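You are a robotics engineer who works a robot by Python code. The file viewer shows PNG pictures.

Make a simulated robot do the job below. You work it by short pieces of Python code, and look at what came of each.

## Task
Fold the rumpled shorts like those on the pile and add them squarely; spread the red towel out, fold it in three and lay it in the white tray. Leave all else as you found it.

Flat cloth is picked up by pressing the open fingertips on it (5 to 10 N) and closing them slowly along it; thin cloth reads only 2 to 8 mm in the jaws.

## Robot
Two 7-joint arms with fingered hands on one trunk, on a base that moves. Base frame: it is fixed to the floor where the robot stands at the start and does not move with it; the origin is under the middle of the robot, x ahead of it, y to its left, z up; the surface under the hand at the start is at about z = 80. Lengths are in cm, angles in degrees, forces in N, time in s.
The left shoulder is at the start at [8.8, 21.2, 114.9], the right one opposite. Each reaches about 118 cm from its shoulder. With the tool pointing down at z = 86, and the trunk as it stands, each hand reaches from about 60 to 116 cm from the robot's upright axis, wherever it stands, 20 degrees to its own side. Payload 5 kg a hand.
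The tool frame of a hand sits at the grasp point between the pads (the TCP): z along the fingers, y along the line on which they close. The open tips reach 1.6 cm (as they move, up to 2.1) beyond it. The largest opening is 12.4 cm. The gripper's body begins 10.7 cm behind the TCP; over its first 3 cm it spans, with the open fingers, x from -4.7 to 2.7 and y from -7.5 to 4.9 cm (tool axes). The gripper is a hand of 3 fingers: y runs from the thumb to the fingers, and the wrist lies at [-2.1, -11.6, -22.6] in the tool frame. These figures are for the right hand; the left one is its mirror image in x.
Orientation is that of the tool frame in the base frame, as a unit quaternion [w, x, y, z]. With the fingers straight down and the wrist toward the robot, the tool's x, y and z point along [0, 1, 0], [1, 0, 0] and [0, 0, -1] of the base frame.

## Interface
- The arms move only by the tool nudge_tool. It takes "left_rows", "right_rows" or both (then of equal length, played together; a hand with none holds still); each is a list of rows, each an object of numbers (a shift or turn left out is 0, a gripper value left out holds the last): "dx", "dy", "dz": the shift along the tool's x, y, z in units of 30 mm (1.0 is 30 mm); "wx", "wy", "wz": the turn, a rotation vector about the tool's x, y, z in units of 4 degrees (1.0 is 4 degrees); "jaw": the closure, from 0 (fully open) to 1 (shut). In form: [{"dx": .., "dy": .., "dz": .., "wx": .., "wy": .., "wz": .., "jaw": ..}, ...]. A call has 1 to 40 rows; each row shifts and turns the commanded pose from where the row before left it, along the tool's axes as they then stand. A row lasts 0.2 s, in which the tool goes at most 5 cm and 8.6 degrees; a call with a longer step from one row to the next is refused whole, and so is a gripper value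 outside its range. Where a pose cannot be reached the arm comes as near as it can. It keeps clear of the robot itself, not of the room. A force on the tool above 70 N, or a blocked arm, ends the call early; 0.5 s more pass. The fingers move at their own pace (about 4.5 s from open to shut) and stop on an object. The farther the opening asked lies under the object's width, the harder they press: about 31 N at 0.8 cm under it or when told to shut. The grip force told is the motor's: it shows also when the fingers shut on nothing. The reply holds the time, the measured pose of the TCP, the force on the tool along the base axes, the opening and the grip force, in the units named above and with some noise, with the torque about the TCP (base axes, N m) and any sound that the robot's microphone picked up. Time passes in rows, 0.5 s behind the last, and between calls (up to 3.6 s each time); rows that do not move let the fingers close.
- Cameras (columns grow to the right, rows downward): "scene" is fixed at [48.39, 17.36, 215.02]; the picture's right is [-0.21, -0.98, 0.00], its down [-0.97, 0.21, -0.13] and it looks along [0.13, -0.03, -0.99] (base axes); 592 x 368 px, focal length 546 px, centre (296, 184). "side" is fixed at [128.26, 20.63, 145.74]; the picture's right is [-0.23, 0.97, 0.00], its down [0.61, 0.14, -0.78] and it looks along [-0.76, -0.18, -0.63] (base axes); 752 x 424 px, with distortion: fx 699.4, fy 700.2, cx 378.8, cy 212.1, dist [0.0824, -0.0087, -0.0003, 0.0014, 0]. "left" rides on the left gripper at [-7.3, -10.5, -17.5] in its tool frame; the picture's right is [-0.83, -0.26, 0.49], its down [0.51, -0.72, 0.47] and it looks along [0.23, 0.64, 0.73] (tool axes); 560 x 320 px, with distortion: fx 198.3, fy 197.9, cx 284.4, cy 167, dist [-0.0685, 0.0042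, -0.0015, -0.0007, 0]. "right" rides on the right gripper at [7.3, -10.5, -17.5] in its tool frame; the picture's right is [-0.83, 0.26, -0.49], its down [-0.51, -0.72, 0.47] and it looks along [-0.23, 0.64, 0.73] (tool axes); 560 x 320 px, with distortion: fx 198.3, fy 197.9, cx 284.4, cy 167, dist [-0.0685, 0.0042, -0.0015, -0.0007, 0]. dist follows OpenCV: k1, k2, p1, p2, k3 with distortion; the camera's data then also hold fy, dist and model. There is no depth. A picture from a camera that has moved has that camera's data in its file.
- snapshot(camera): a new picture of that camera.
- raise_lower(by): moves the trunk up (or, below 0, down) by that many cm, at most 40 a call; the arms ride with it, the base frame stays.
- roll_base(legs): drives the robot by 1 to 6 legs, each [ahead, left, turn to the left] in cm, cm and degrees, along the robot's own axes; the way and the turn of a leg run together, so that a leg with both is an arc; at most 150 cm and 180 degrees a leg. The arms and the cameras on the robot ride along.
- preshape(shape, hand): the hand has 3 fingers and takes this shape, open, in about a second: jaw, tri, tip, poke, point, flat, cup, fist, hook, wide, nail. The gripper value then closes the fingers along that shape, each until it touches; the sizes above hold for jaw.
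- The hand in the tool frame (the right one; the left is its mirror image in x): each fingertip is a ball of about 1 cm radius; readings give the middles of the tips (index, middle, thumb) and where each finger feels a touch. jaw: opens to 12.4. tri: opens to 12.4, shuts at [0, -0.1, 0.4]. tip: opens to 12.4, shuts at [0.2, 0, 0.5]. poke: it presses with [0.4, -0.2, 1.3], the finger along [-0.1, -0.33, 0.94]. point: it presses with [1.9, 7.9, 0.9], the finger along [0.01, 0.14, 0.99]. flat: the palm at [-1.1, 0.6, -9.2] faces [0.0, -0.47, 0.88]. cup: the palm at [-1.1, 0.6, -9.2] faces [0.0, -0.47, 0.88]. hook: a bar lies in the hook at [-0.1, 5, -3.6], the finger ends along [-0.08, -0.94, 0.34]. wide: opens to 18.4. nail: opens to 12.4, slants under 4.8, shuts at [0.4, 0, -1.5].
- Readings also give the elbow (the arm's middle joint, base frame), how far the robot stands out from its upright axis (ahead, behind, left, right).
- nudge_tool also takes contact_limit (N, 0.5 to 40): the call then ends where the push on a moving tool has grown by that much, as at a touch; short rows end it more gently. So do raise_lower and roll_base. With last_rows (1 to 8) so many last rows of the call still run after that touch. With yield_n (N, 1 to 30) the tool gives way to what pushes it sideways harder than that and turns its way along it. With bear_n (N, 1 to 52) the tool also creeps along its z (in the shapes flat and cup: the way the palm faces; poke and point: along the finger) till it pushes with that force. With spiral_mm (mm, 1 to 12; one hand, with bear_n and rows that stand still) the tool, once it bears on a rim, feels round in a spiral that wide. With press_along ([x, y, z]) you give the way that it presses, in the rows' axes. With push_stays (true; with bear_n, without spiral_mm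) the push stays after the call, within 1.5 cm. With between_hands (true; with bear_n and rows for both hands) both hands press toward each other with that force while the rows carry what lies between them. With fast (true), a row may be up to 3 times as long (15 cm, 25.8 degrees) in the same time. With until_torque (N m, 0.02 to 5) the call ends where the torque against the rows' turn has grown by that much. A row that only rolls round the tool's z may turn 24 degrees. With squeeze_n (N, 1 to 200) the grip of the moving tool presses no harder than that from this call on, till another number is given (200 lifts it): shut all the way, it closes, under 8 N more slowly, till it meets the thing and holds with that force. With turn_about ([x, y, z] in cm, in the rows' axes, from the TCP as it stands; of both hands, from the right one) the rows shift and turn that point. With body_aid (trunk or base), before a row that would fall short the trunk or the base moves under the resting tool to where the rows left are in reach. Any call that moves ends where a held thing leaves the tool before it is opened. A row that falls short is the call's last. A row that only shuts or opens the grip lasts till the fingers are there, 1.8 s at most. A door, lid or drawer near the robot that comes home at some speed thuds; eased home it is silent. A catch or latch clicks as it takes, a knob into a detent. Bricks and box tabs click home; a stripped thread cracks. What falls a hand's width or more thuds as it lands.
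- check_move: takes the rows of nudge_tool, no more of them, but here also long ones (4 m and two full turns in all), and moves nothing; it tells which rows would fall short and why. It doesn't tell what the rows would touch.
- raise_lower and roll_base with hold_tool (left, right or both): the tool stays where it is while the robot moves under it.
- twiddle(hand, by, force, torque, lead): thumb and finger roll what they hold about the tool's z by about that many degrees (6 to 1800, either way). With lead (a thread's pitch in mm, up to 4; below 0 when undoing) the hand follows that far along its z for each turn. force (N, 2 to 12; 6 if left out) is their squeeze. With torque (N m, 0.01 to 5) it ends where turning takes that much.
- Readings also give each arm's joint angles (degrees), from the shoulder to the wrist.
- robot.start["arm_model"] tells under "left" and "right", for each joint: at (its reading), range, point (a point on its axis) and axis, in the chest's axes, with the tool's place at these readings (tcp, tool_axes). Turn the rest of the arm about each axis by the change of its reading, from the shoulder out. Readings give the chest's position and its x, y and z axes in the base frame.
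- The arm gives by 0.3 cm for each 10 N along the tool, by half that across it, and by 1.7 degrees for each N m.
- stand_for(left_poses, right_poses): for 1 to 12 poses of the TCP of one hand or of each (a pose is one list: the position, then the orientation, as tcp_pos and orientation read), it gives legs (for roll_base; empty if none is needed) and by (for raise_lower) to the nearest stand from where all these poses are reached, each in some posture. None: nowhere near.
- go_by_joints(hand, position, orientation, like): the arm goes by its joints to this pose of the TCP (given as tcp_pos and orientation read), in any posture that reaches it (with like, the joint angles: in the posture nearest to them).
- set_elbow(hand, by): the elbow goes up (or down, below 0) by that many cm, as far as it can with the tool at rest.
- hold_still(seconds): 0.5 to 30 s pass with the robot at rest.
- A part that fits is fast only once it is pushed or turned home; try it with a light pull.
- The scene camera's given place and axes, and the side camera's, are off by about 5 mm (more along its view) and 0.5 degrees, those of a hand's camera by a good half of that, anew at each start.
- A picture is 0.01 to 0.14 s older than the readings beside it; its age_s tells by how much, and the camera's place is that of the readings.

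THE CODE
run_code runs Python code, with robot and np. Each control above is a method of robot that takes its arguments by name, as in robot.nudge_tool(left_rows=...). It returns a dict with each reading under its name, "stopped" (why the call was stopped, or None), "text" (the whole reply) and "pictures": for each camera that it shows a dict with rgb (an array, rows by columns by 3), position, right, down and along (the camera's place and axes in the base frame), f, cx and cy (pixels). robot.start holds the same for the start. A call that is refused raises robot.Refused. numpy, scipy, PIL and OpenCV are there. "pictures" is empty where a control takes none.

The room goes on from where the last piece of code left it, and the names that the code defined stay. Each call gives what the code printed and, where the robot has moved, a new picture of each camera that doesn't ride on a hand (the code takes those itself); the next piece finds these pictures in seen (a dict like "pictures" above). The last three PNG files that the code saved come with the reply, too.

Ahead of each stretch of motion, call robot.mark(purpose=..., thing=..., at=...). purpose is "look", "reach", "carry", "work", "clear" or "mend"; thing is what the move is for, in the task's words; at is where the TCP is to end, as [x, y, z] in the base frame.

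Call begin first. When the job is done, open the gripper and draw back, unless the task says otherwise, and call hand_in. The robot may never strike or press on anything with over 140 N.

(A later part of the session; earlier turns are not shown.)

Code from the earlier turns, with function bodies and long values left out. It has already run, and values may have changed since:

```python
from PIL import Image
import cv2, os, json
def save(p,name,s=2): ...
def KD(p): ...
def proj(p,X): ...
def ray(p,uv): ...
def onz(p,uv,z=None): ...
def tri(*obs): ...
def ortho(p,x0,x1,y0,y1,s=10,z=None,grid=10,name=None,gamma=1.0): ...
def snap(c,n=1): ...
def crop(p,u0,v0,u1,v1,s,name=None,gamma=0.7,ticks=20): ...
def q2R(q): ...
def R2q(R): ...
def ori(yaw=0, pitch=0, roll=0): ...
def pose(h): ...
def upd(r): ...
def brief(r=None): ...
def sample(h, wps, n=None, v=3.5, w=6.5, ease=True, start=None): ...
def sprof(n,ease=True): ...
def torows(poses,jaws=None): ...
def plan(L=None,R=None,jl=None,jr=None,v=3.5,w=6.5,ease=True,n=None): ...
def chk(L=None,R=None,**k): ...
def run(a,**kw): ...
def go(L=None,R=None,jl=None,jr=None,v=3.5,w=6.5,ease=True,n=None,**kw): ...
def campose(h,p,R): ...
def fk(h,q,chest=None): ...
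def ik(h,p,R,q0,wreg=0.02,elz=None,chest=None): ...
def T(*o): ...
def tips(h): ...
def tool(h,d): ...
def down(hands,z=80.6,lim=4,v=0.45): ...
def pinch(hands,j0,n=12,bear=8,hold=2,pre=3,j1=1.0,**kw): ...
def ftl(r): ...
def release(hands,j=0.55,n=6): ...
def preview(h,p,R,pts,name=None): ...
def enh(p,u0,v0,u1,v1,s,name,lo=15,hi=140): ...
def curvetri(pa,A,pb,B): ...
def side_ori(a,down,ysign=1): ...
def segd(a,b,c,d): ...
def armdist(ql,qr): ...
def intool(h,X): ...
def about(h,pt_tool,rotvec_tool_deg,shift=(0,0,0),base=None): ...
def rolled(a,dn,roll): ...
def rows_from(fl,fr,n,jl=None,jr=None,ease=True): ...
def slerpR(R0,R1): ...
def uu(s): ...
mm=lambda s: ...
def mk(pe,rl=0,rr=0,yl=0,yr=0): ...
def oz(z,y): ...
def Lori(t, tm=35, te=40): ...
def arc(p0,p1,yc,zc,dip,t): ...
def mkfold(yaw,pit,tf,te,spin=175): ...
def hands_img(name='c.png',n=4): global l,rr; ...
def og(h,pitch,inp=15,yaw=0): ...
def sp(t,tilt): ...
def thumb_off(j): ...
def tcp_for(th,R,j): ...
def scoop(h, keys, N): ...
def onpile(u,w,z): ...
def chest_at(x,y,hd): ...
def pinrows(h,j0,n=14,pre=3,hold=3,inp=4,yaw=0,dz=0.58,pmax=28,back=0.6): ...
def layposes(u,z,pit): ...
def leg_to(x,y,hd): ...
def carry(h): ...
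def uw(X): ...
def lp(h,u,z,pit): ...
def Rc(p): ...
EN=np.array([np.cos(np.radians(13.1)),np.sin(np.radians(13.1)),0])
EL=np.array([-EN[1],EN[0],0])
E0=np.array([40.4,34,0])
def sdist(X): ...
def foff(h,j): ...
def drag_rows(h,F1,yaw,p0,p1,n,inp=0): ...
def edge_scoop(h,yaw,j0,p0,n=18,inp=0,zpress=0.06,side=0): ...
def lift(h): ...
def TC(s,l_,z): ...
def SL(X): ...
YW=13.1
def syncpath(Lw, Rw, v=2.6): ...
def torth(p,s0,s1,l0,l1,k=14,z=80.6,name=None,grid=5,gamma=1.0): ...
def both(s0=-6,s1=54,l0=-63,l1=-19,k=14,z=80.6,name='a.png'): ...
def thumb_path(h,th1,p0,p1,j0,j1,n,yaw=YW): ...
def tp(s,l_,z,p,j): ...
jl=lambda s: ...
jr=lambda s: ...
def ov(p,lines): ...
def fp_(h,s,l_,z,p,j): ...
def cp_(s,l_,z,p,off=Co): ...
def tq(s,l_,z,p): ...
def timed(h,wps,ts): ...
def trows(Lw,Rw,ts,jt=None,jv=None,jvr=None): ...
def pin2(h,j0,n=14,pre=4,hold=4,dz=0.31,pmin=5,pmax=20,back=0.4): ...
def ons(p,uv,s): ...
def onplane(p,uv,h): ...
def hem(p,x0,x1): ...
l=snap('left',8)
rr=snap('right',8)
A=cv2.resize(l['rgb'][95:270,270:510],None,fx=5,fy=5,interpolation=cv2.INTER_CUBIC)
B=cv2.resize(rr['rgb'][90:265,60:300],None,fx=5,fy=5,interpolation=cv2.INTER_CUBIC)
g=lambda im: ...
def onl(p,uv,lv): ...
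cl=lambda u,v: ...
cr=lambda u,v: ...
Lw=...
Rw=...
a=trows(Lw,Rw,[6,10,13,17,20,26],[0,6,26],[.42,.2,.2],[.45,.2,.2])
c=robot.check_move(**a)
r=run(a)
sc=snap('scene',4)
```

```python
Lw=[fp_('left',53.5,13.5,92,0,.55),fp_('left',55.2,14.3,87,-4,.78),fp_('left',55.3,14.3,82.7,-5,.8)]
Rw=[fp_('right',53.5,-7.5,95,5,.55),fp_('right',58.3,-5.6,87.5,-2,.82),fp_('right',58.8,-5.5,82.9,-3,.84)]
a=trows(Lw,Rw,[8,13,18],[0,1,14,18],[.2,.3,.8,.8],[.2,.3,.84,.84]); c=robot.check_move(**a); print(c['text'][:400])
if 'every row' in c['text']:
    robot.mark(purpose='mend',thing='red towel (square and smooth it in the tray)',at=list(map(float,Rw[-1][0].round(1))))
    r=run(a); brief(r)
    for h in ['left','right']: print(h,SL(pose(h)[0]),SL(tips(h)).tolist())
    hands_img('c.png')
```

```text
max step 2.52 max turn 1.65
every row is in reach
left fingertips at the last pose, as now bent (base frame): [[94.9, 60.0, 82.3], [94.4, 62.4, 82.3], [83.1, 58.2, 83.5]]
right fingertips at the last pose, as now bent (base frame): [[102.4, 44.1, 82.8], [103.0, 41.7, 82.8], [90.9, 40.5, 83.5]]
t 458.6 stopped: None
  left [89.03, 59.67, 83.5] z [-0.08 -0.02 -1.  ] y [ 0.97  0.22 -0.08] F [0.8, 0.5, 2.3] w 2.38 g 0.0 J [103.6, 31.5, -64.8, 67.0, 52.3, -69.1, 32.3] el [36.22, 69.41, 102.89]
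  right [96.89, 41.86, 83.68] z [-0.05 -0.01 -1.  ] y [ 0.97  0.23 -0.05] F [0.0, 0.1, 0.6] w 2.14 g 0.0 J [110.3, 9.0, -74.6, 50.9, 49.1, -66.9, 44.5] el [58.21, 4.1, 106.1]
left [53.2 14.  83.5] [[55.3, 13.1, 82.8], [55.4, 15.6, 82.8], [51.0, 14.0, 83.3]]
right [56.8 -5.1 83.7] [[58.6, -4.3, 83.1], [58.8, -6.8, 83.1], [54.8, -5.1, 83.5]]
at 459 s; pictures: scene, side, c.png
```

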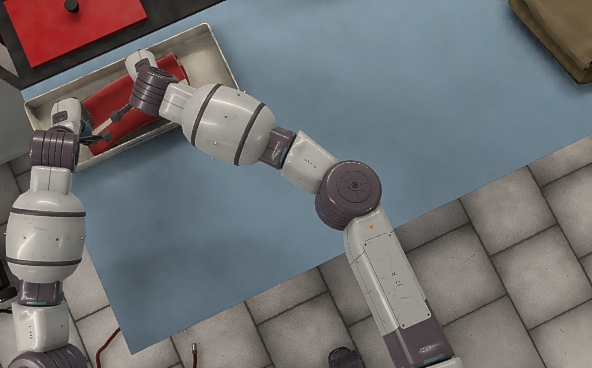

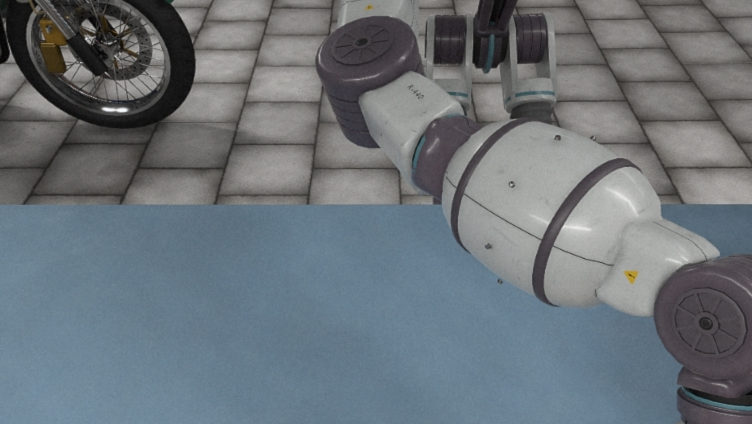

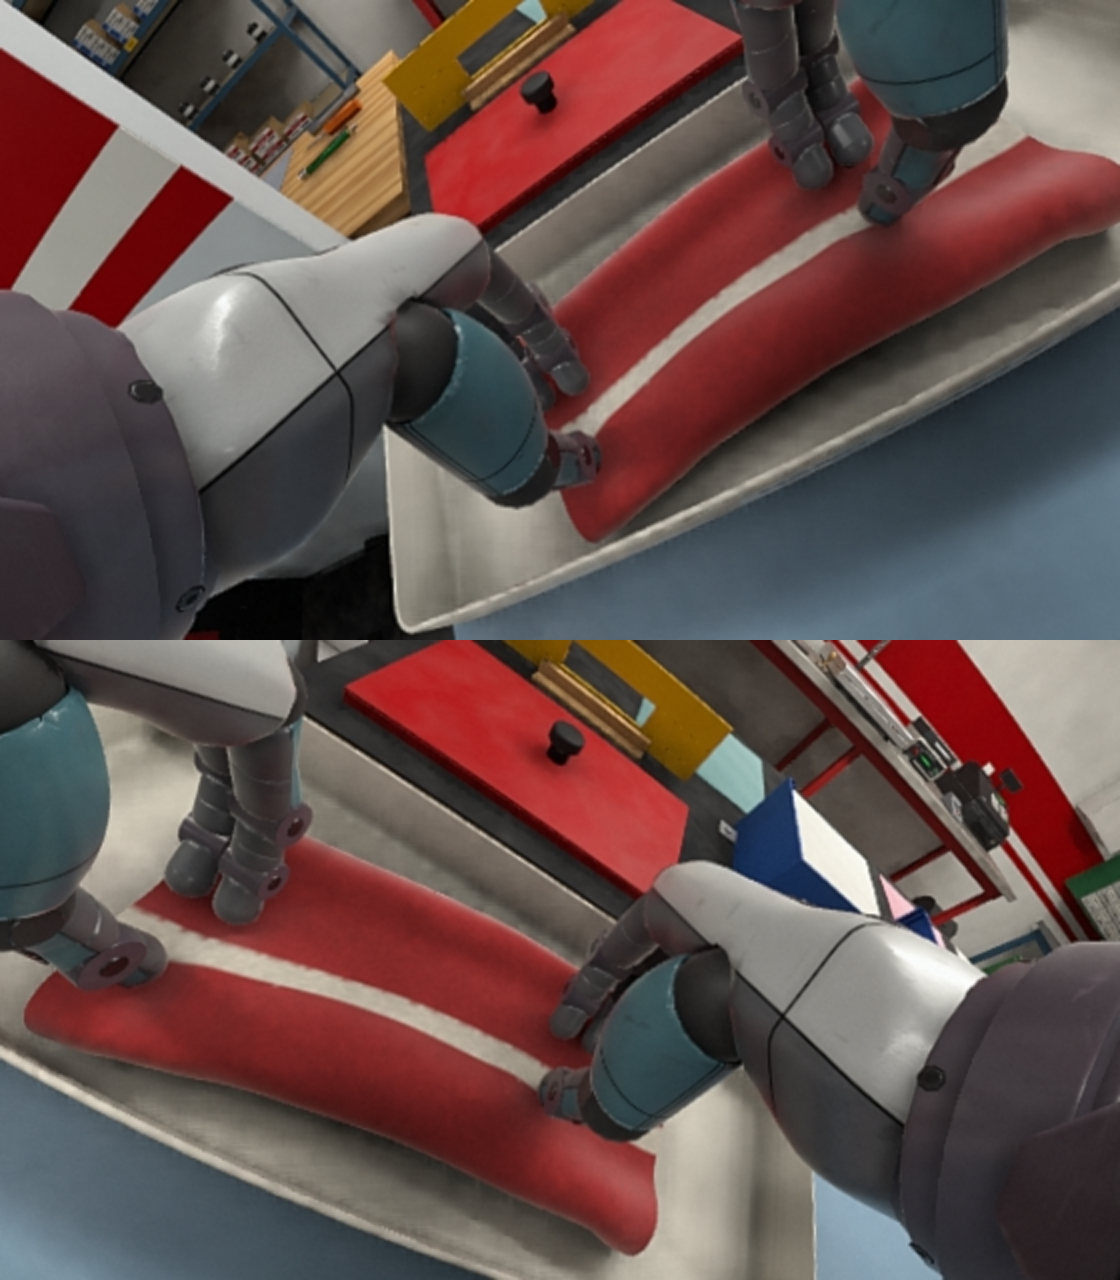

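```python
def spread_rows(h,ds,j0,j1,p0,p1,n,pre=3):
    p,R=pose(h); F=p+R@foff(h,j0); ps=[(p,R)]; js=[]
    for t in sprof(n,True)[1:]:
        j=j0+(j1-j0)*t; Rr=ori(YW,p0+(p1-p0)*min(1,t*3)); ps.append((F+np.r_[EN[:2],0]*ds*t-Rr@foff(h,j),Rr)); js.append(float(j))
    return [{'jaw':j0}]*pre+torows(ps,js)
a={'left_rows':spread_rows('left',2.5,.8,.62,-5,-11,12),'right_rows':spread_rows('right',-0.2,.84,.52,-3,-5,12)}
print(robot.check_move(**a)['text'][:60])
r=upd(robot.nudge_tool(**a,bear_n=4)); brief(r)
for h in ['left','right']: print(h,SL(pose(h)[0]),SL(tips(h)).tolist())
hands_img('c.png')
Image.fromarray(np.hstack([torth(l,42,70,-18,22,18,82.2),torth(rr,42,70,-18,22,18,82.2)])).save('b.png')
```

```text
every row is in reach
left fingertips at the last pose, as n
t 462.1 stopped: None
  left [90.22, 59.9, 83.64] z [-0.18 -0.04 -0.98] y [ 0.96  0.22 -0.19] F [-4.5, -1.4, 6.2] w 4.68 g 0.2 J [106.2, 26.6, -64.2, 56.5, 56.7, -72.7, 25.8] el [39.21, 66.29, 104.28]
  right [94.68, 41.46, 83.4] z [-0.08 -0.02 -1.  ] y [ 0.97  0.22 -0.08] F [1.0, 0.6, 4.1] w 6.08 g 10.5 J [109.3, 10.9, -74.3, 55.7, 48.9, -69.6, 46.5] el [58.31, 2.51, 105.31]
left [54.4 13.9 83.6] [[57.6, 13.0, 82.5], [57.6, 15.3, 82.5], [50.9, 13.9, 83.9]]
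right [54.6 -5.  83.4] [[58.8, -4.2, 82.6], [58.6, -6.7, 82.7], [50.7, -5.0, 83.4]]
at 463 s; pictures: scene, side, c.png, b.png
```

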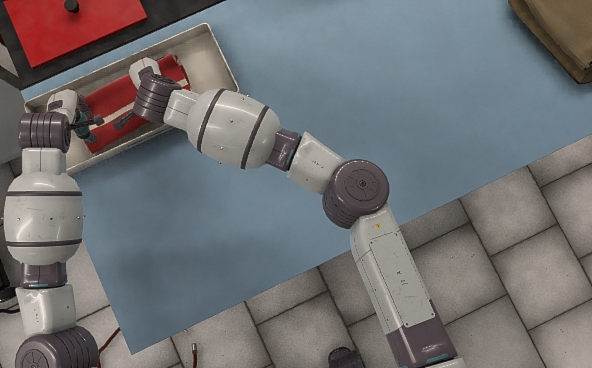

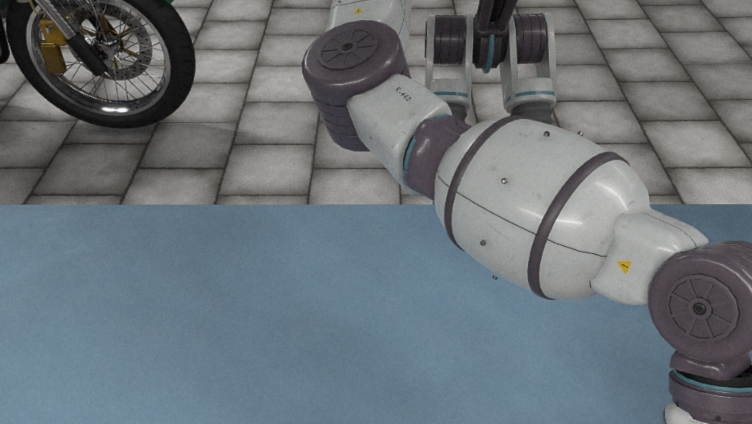

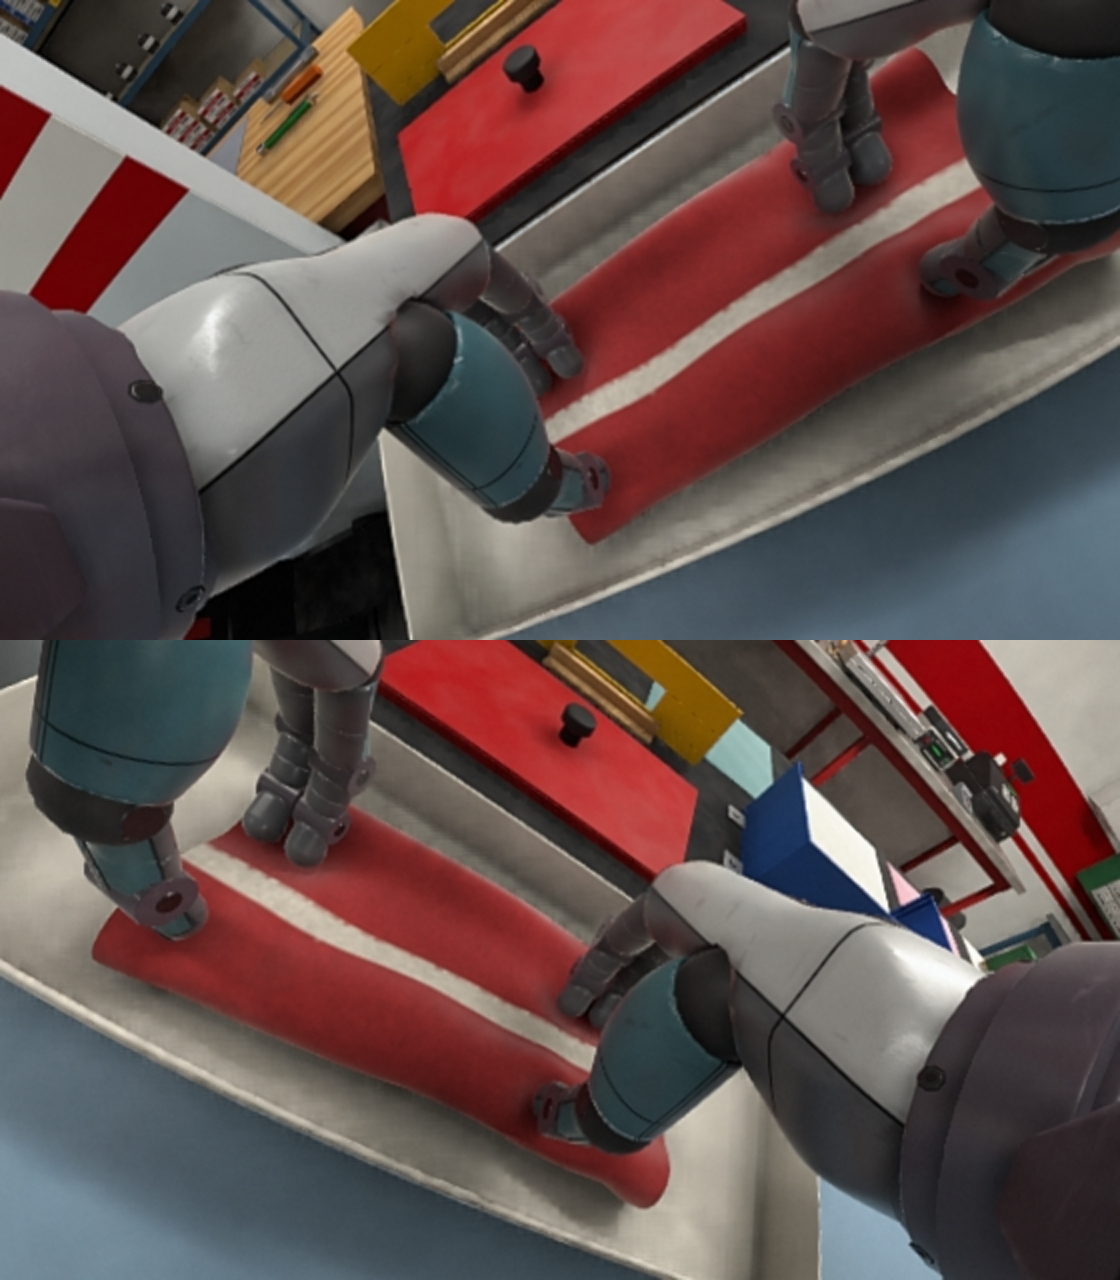

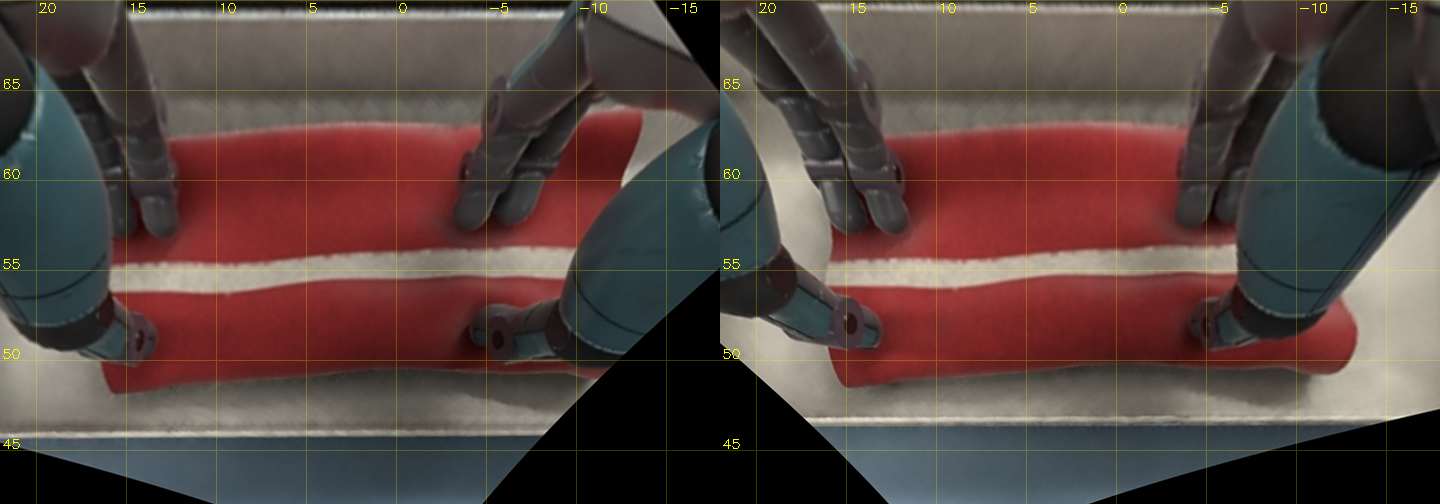

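```python
Lw=[tq(54.3,13.9,87.5,-10),tq(50,14.5,96,0),tq(28,15,104,20)]
Rw=[tq(54.6,-5.0,87.3,-5),tq(50,-7,96,3),tq(28,-18,104,20)]
a=trows(Lw,Rw,[4,9,19],[0,4,19],[.62,.62,0],[.52,.52,0]); c=robot.check_move(**a); print(c['text'][:100])
robot.mark(purpose='clear',thing='red towel in the white tray',at=list(map(float,Rw[-1][0].round(1))))
r=run({k:v[:9] for k,v in a.items()}); 
l=snap('left',4); rr=snap('right',4); l1,r1=l,rr
A=cv2.resize(l['rgb'][95:270,270:510],None,fx=4,fy=4,interpolation=cv2.INTER_CUBIC); B=cv2.resize(rr['rgb'][90:265,60:300],None,fx=4,fy=4,interpolation=cv2.INTER_CUBIC)
Image.fromarray(g(np.vstack([A,B]))).save('b.png'); brief(r)
sc=snap('scene',4); torth(sc,42,70,-24,28,22,82.5,name='a.png',gamma=0.8)
rest={k:v[9:] for k,v in a.items()}
```

```text
max step 3.36 max turn 2.0
every row is in reach
left fingertips at the last pose, as now bent (base frame): [[68.1, 54.8, 104.
t 463.8 stopped: stopped in row 4 (right hand): the held thing left the tool; the commanded pose is now the measured one
  left [90.37, 59.96, 86.7] z [-0.17 -0.04 -0.98] y [ 0.96  0.23 -0.18] F [0.5, 0.0, 0.1] w 4.79 g 0.1 J [107.6, 27.0, -63.3, 57.9, 56.5, -74.8, 26.4] el [39.2, 66.69, 105.5]
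  right [94.81, 41.5, 86.4] z [-0.09 -0.02 -1.  ] y [ 0.97  0.23 -0.09] F [0.6, -0.1, 0.5] w 5.8 g 0.0 J [111.0, 10.7, -72.8, 55.6, 50.2, -72.2, 45.1] el [58.49, 2.7, 106.81]
at 464 s; pictures: scene, side, b.png, a.png
```

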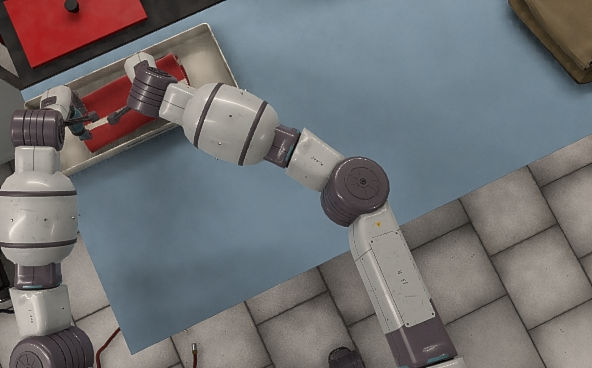

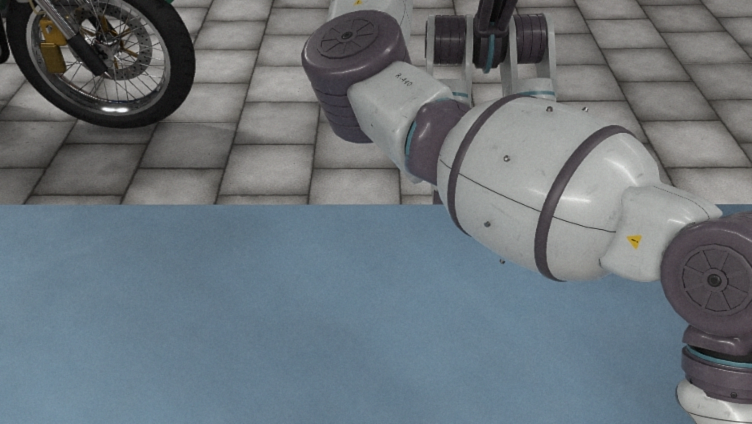

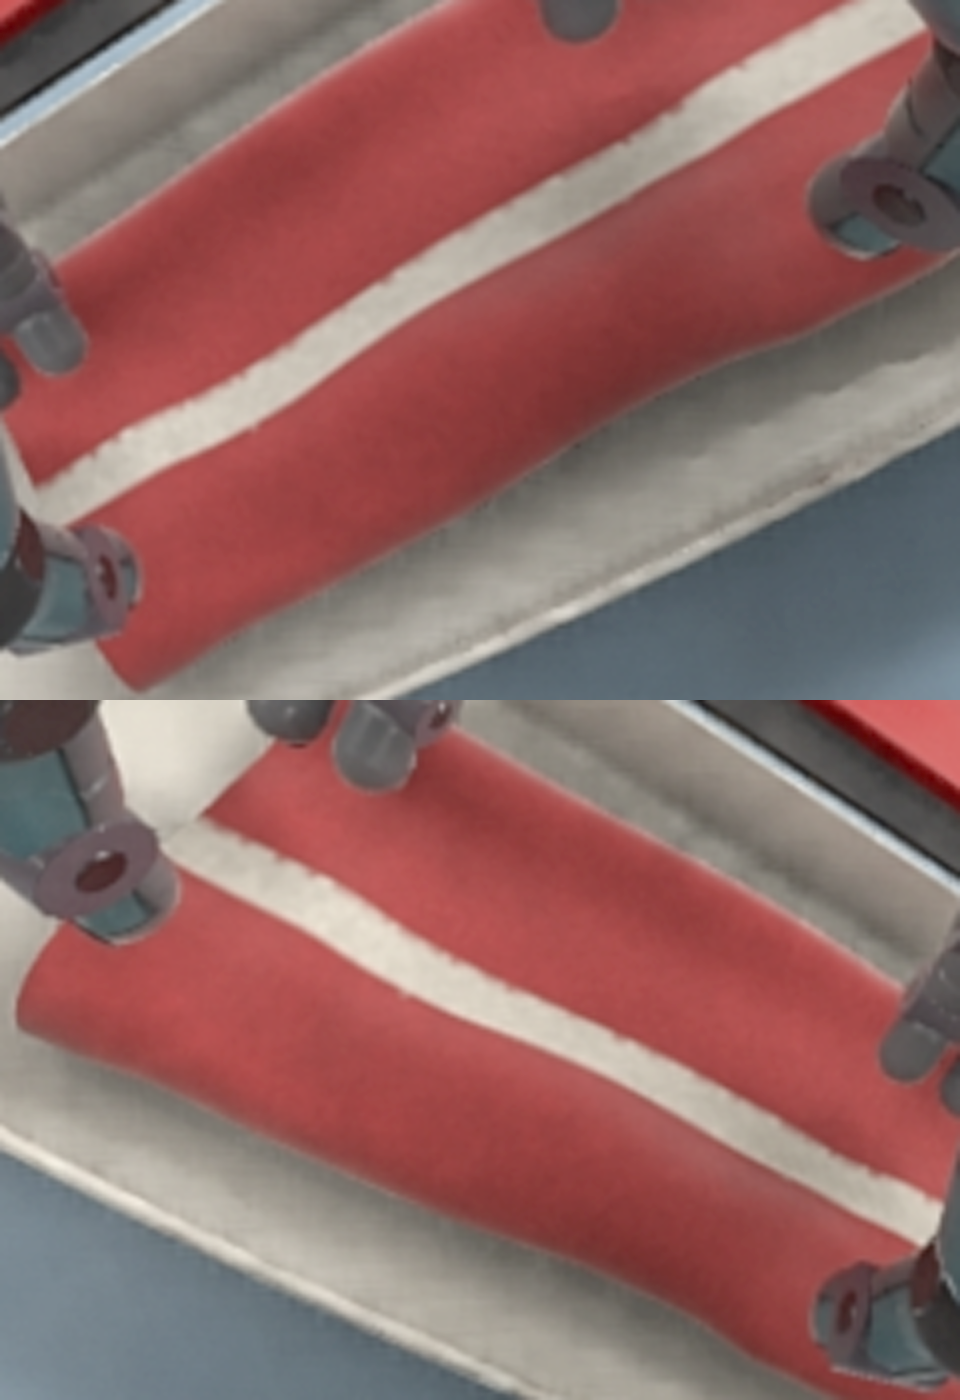

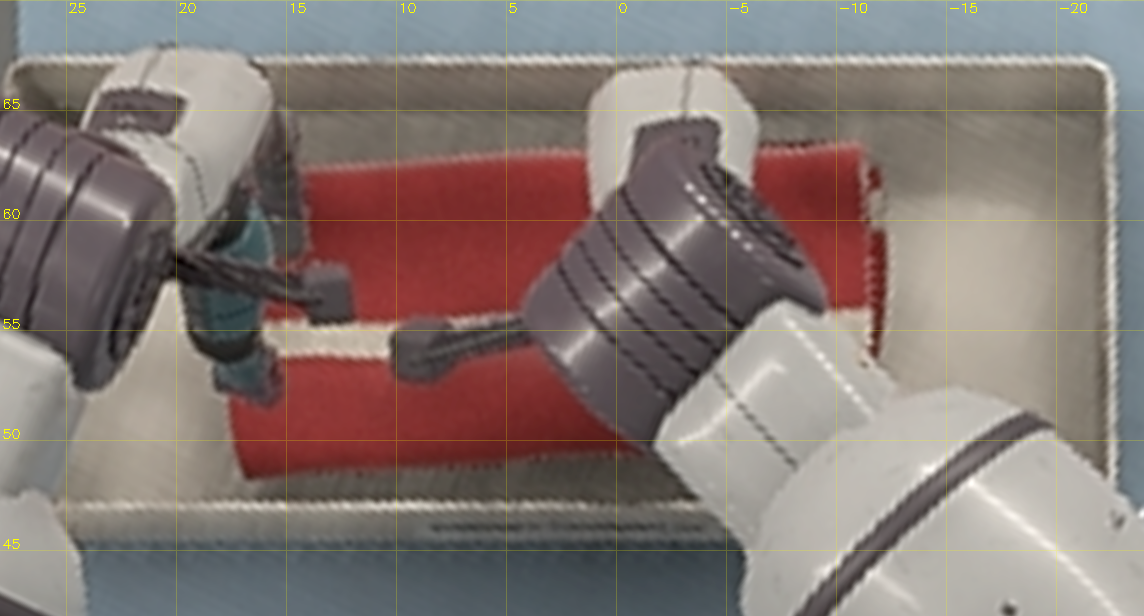

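```python
Lw=[tq(52.5,14.2,92.5,-4),tq(44,14.5,98,8),tq(28,14,101,22)]
Rw=[tq(52.8,-6.5,92.5,0),tq(44.5,-17,97.5,10),tq(32,-33,98,24)]
a=trows(Lw,Rw,[4,9,18],[0,3,18],[.62,.6,0],[.52,.5,0]); c=robot.check_move(**a); print(c['text'][:100])
robot.mark(purpose='clear',thing='red towel in the white tray',at=list(map(float,Rw[-1][0].round(1))))
r=run(a); brief(r)
hands_img('c.png',8)
sc=snap('scene',8); torth(sc,42,70,-24,28,22,82.5,name='a.png',gamma=0.8)
Image.fromarray(cv2.resize(sc['rgb'],None,fx=2,fy=2,interpolation=cv2.INTER_CUBIC)).save('b.png')
```

```text
max step 3.35 max turn 2.4
every row is in reach
left fingertips at the last pose, as now bent (base frame): [[67.8, 53.9, 101.
t 468.5 stopped: None
  left [64.38, 54.03, 100.98] z [ 0.37  0.08 -0.93] y [0.9  0.21 0.38] F [1.1, -0.5, 0.3] w 11.84 g 0.1 J [97.0, 60.8, -57.1, 130.1, 34.2, -77.7, 63.4] el [16.01, 83.11, 105.89]
  right [78.93, 9.09, 98.06] z [ 0.4   0.09 -0.91] y [0.89 0.21 0.41] F [-0.2, 0.5, -0.1] w 12.28 g 0.0 J [102.1, 64.2, -67.9, 125.2, 30.5, -68.0, 66.6] el [43.51, -38.1, 108.3]
at 468 s; pictures: scene, side, c.png, a.png, b.png
```

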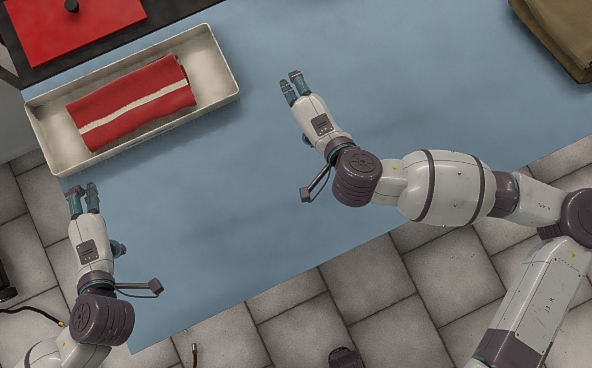

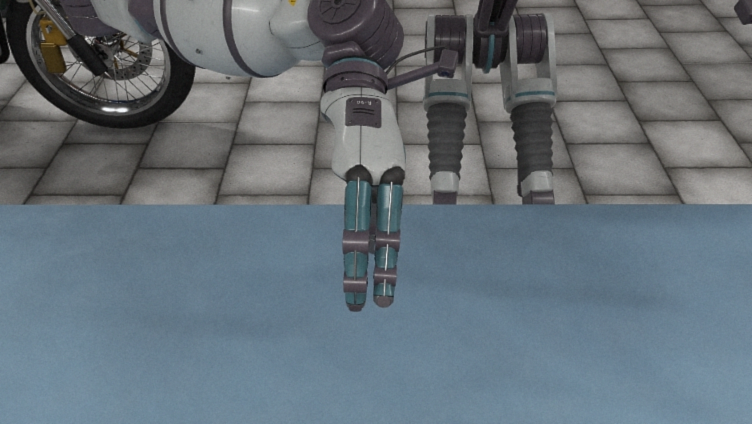

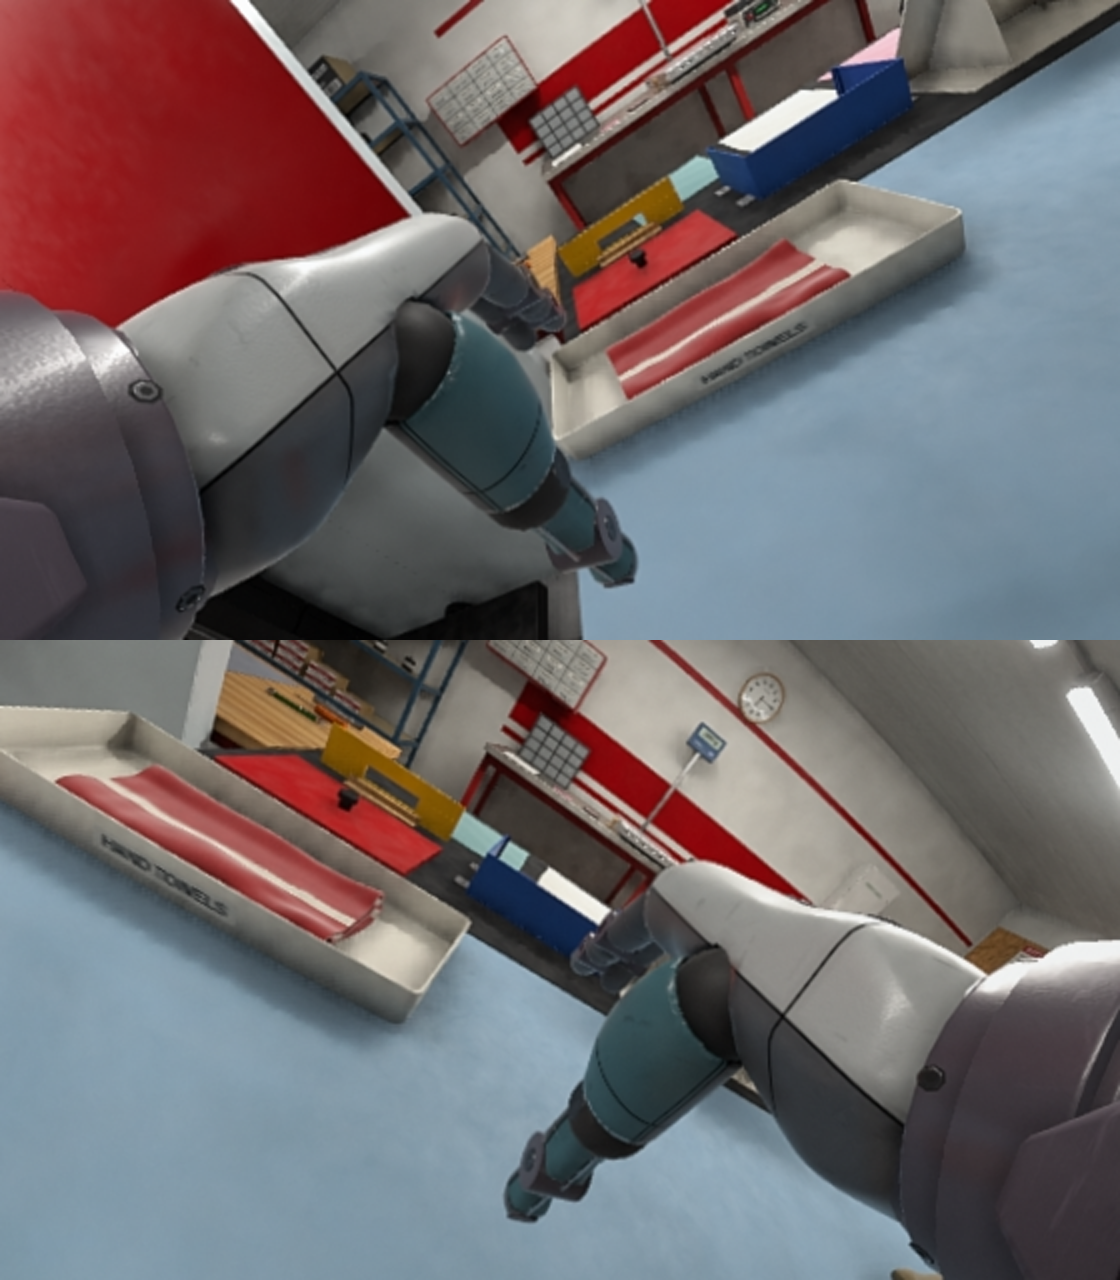

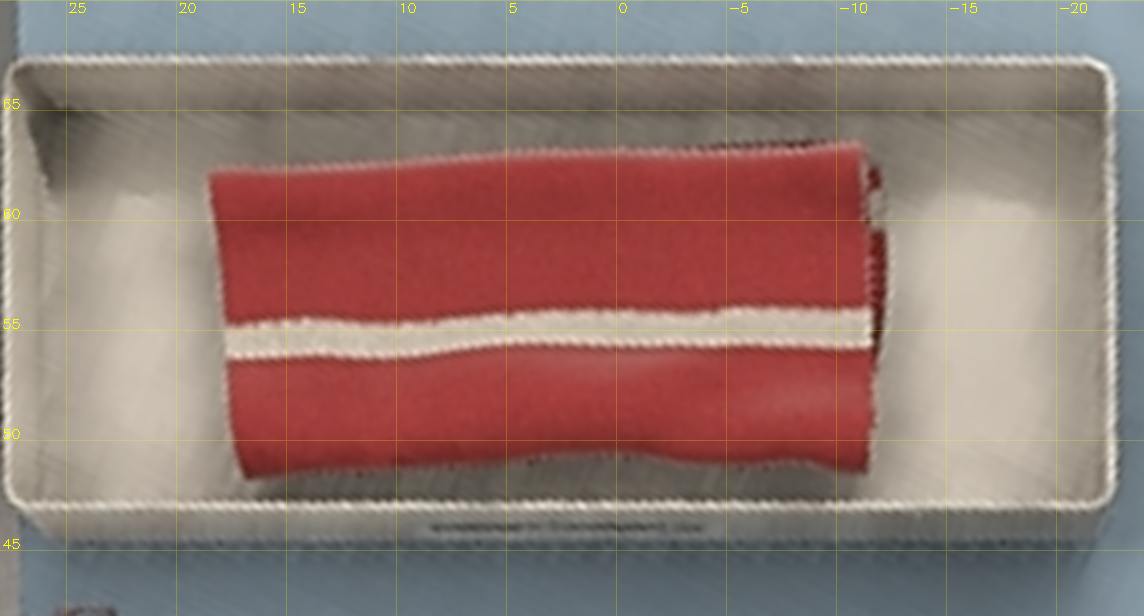

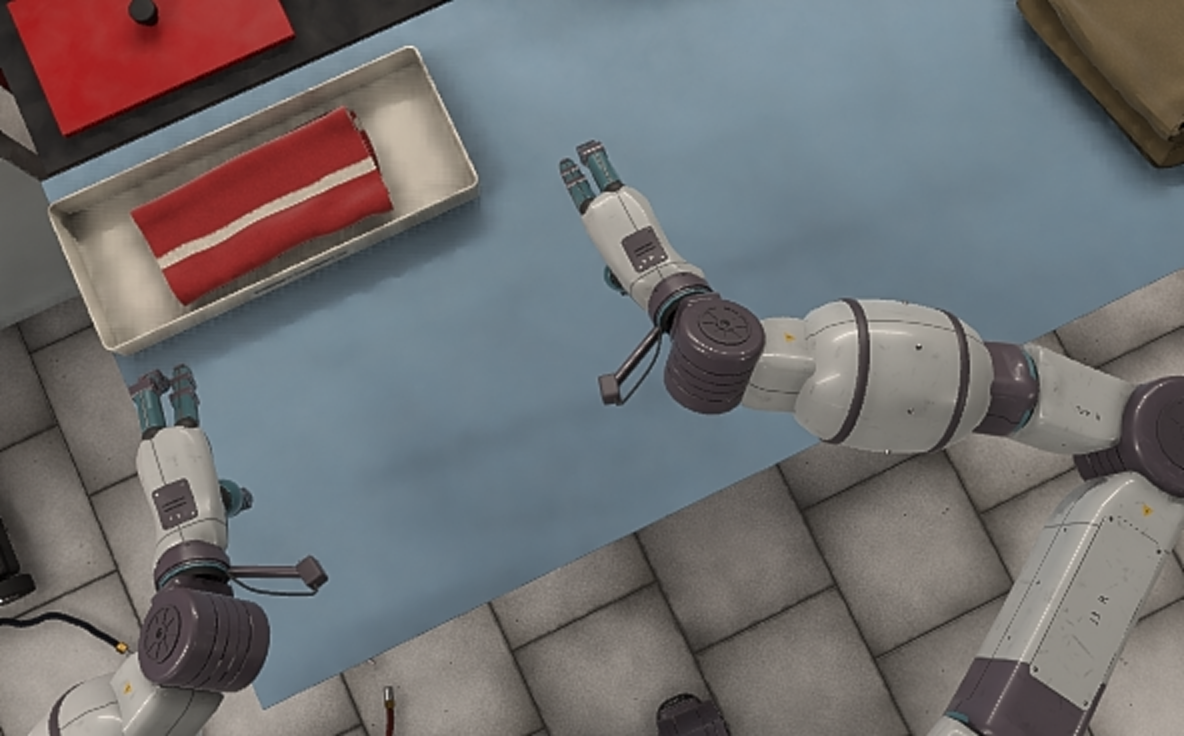

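```python
rr=snap('right',16)
Image.fromarray(g(cv2.resize(rr['rgb'][100:165,140:220],None,fx=14,fy=14,interpolation=cv2.INTER_LANCZOS4))).save('a.png')
s0=robot.start['pictures']['scene']['rgb']
Image.fromarray(np.vstack([cv2.resize(s0,None,fx=1.7,fy=1.7,interpolation=cv2.INTER_CUBIC),cv2.resize(sc['rgb'],None,fx=1.7,fy=1.7,interpolation=cv2.INTER_CUBIC)])).save('b.png')
Image.fromarray(g(np.hstack([cv2.resize(x[0:110,482:592],None,fx=6,fy=6,interpolation=cv2.INTER_CUBIC) for x in (s0,sc['rgb'])]))).save('c.png')
```

```text
at 468 s; pictures: a.png, b.png, c.png
```

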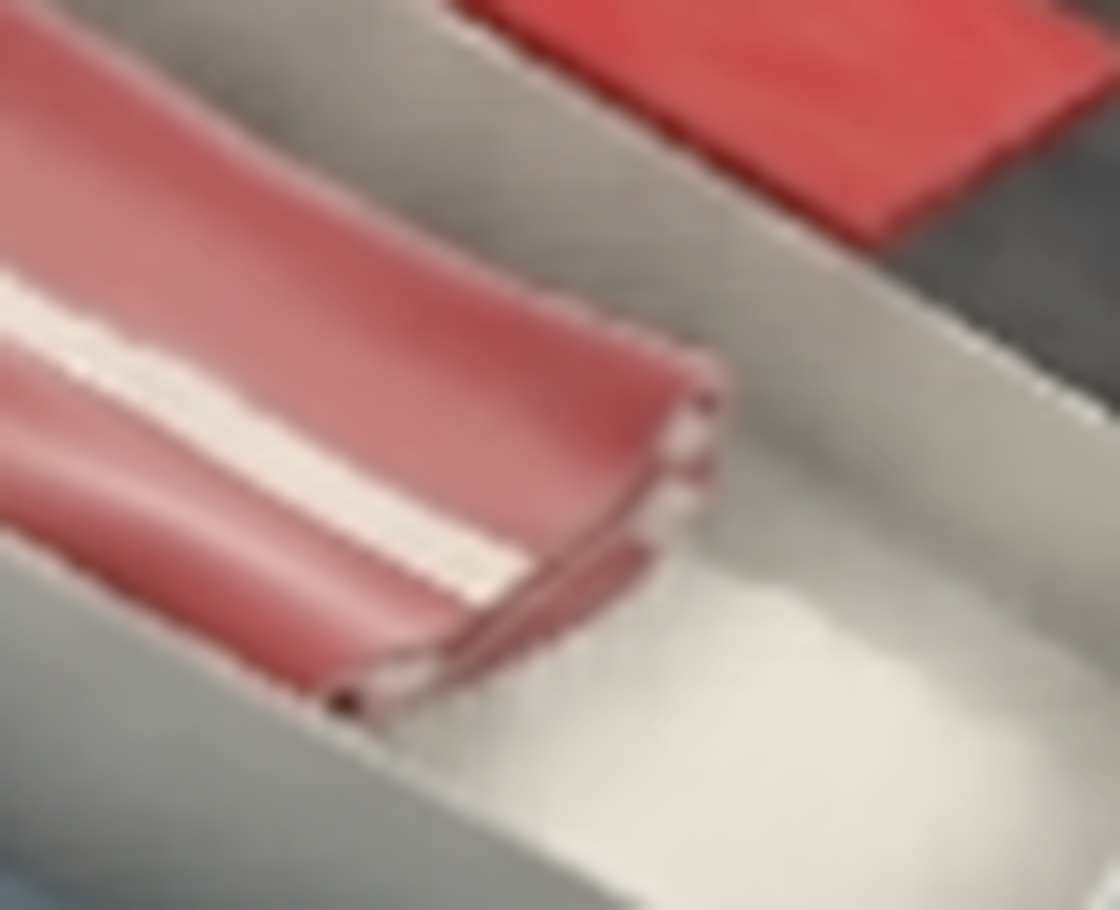

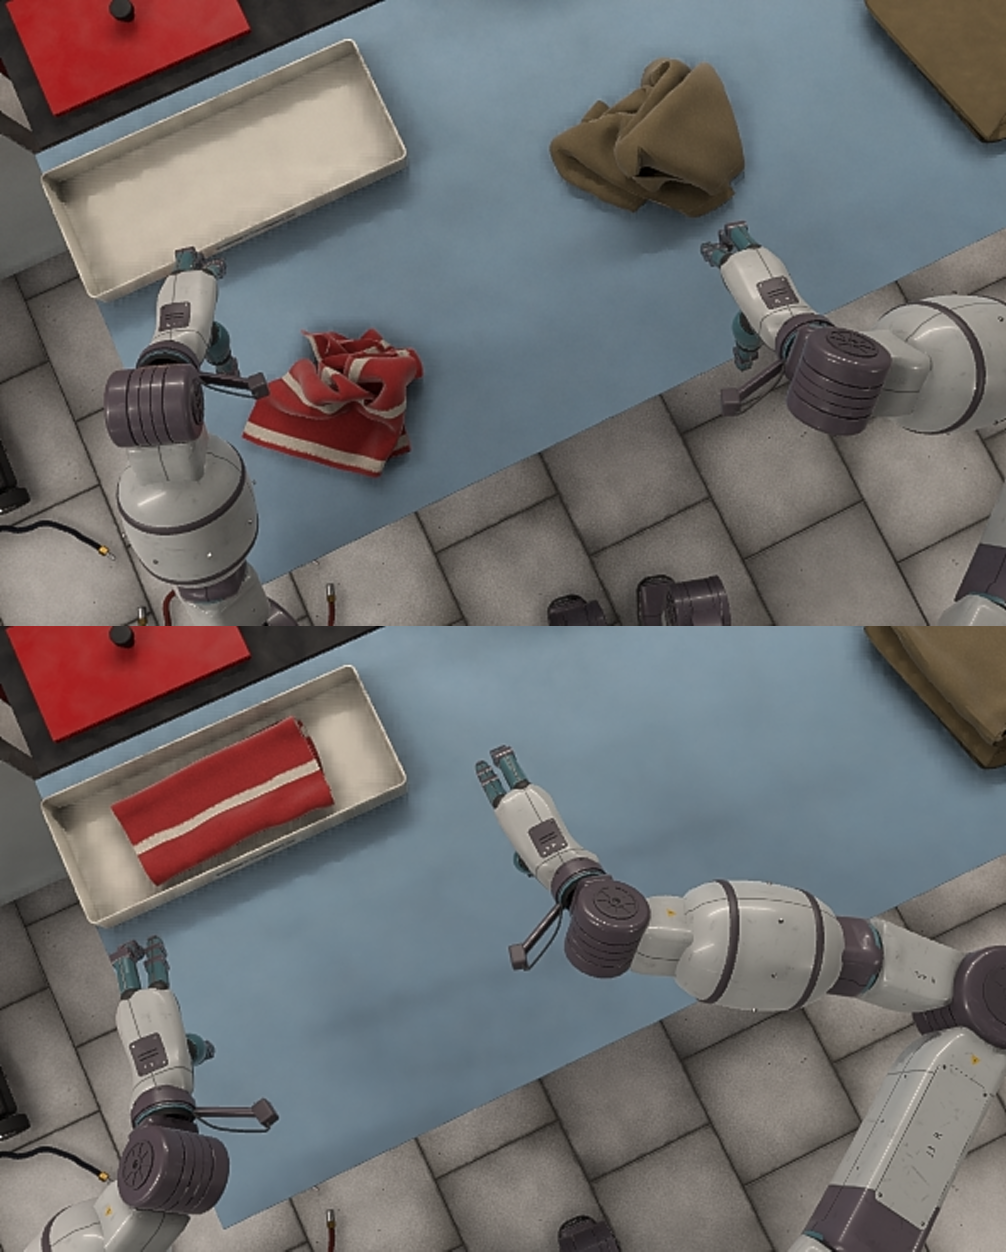

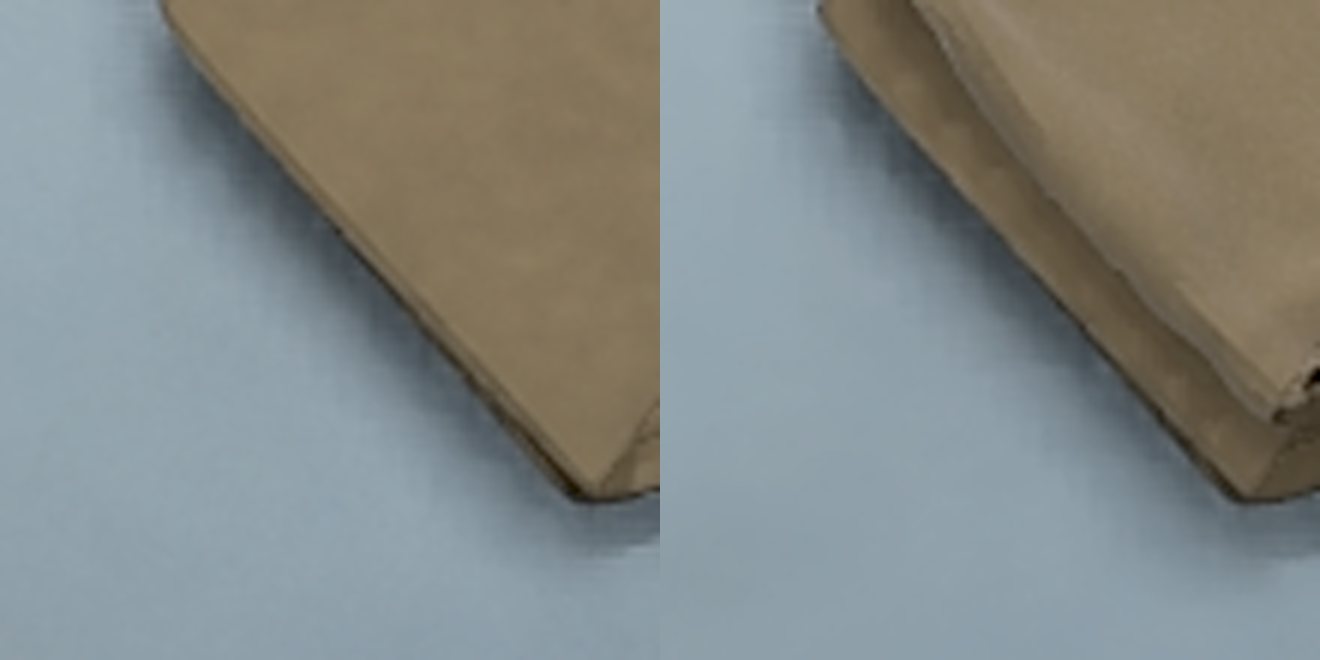

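Request:
hand_in()

```text
Handed in.
```

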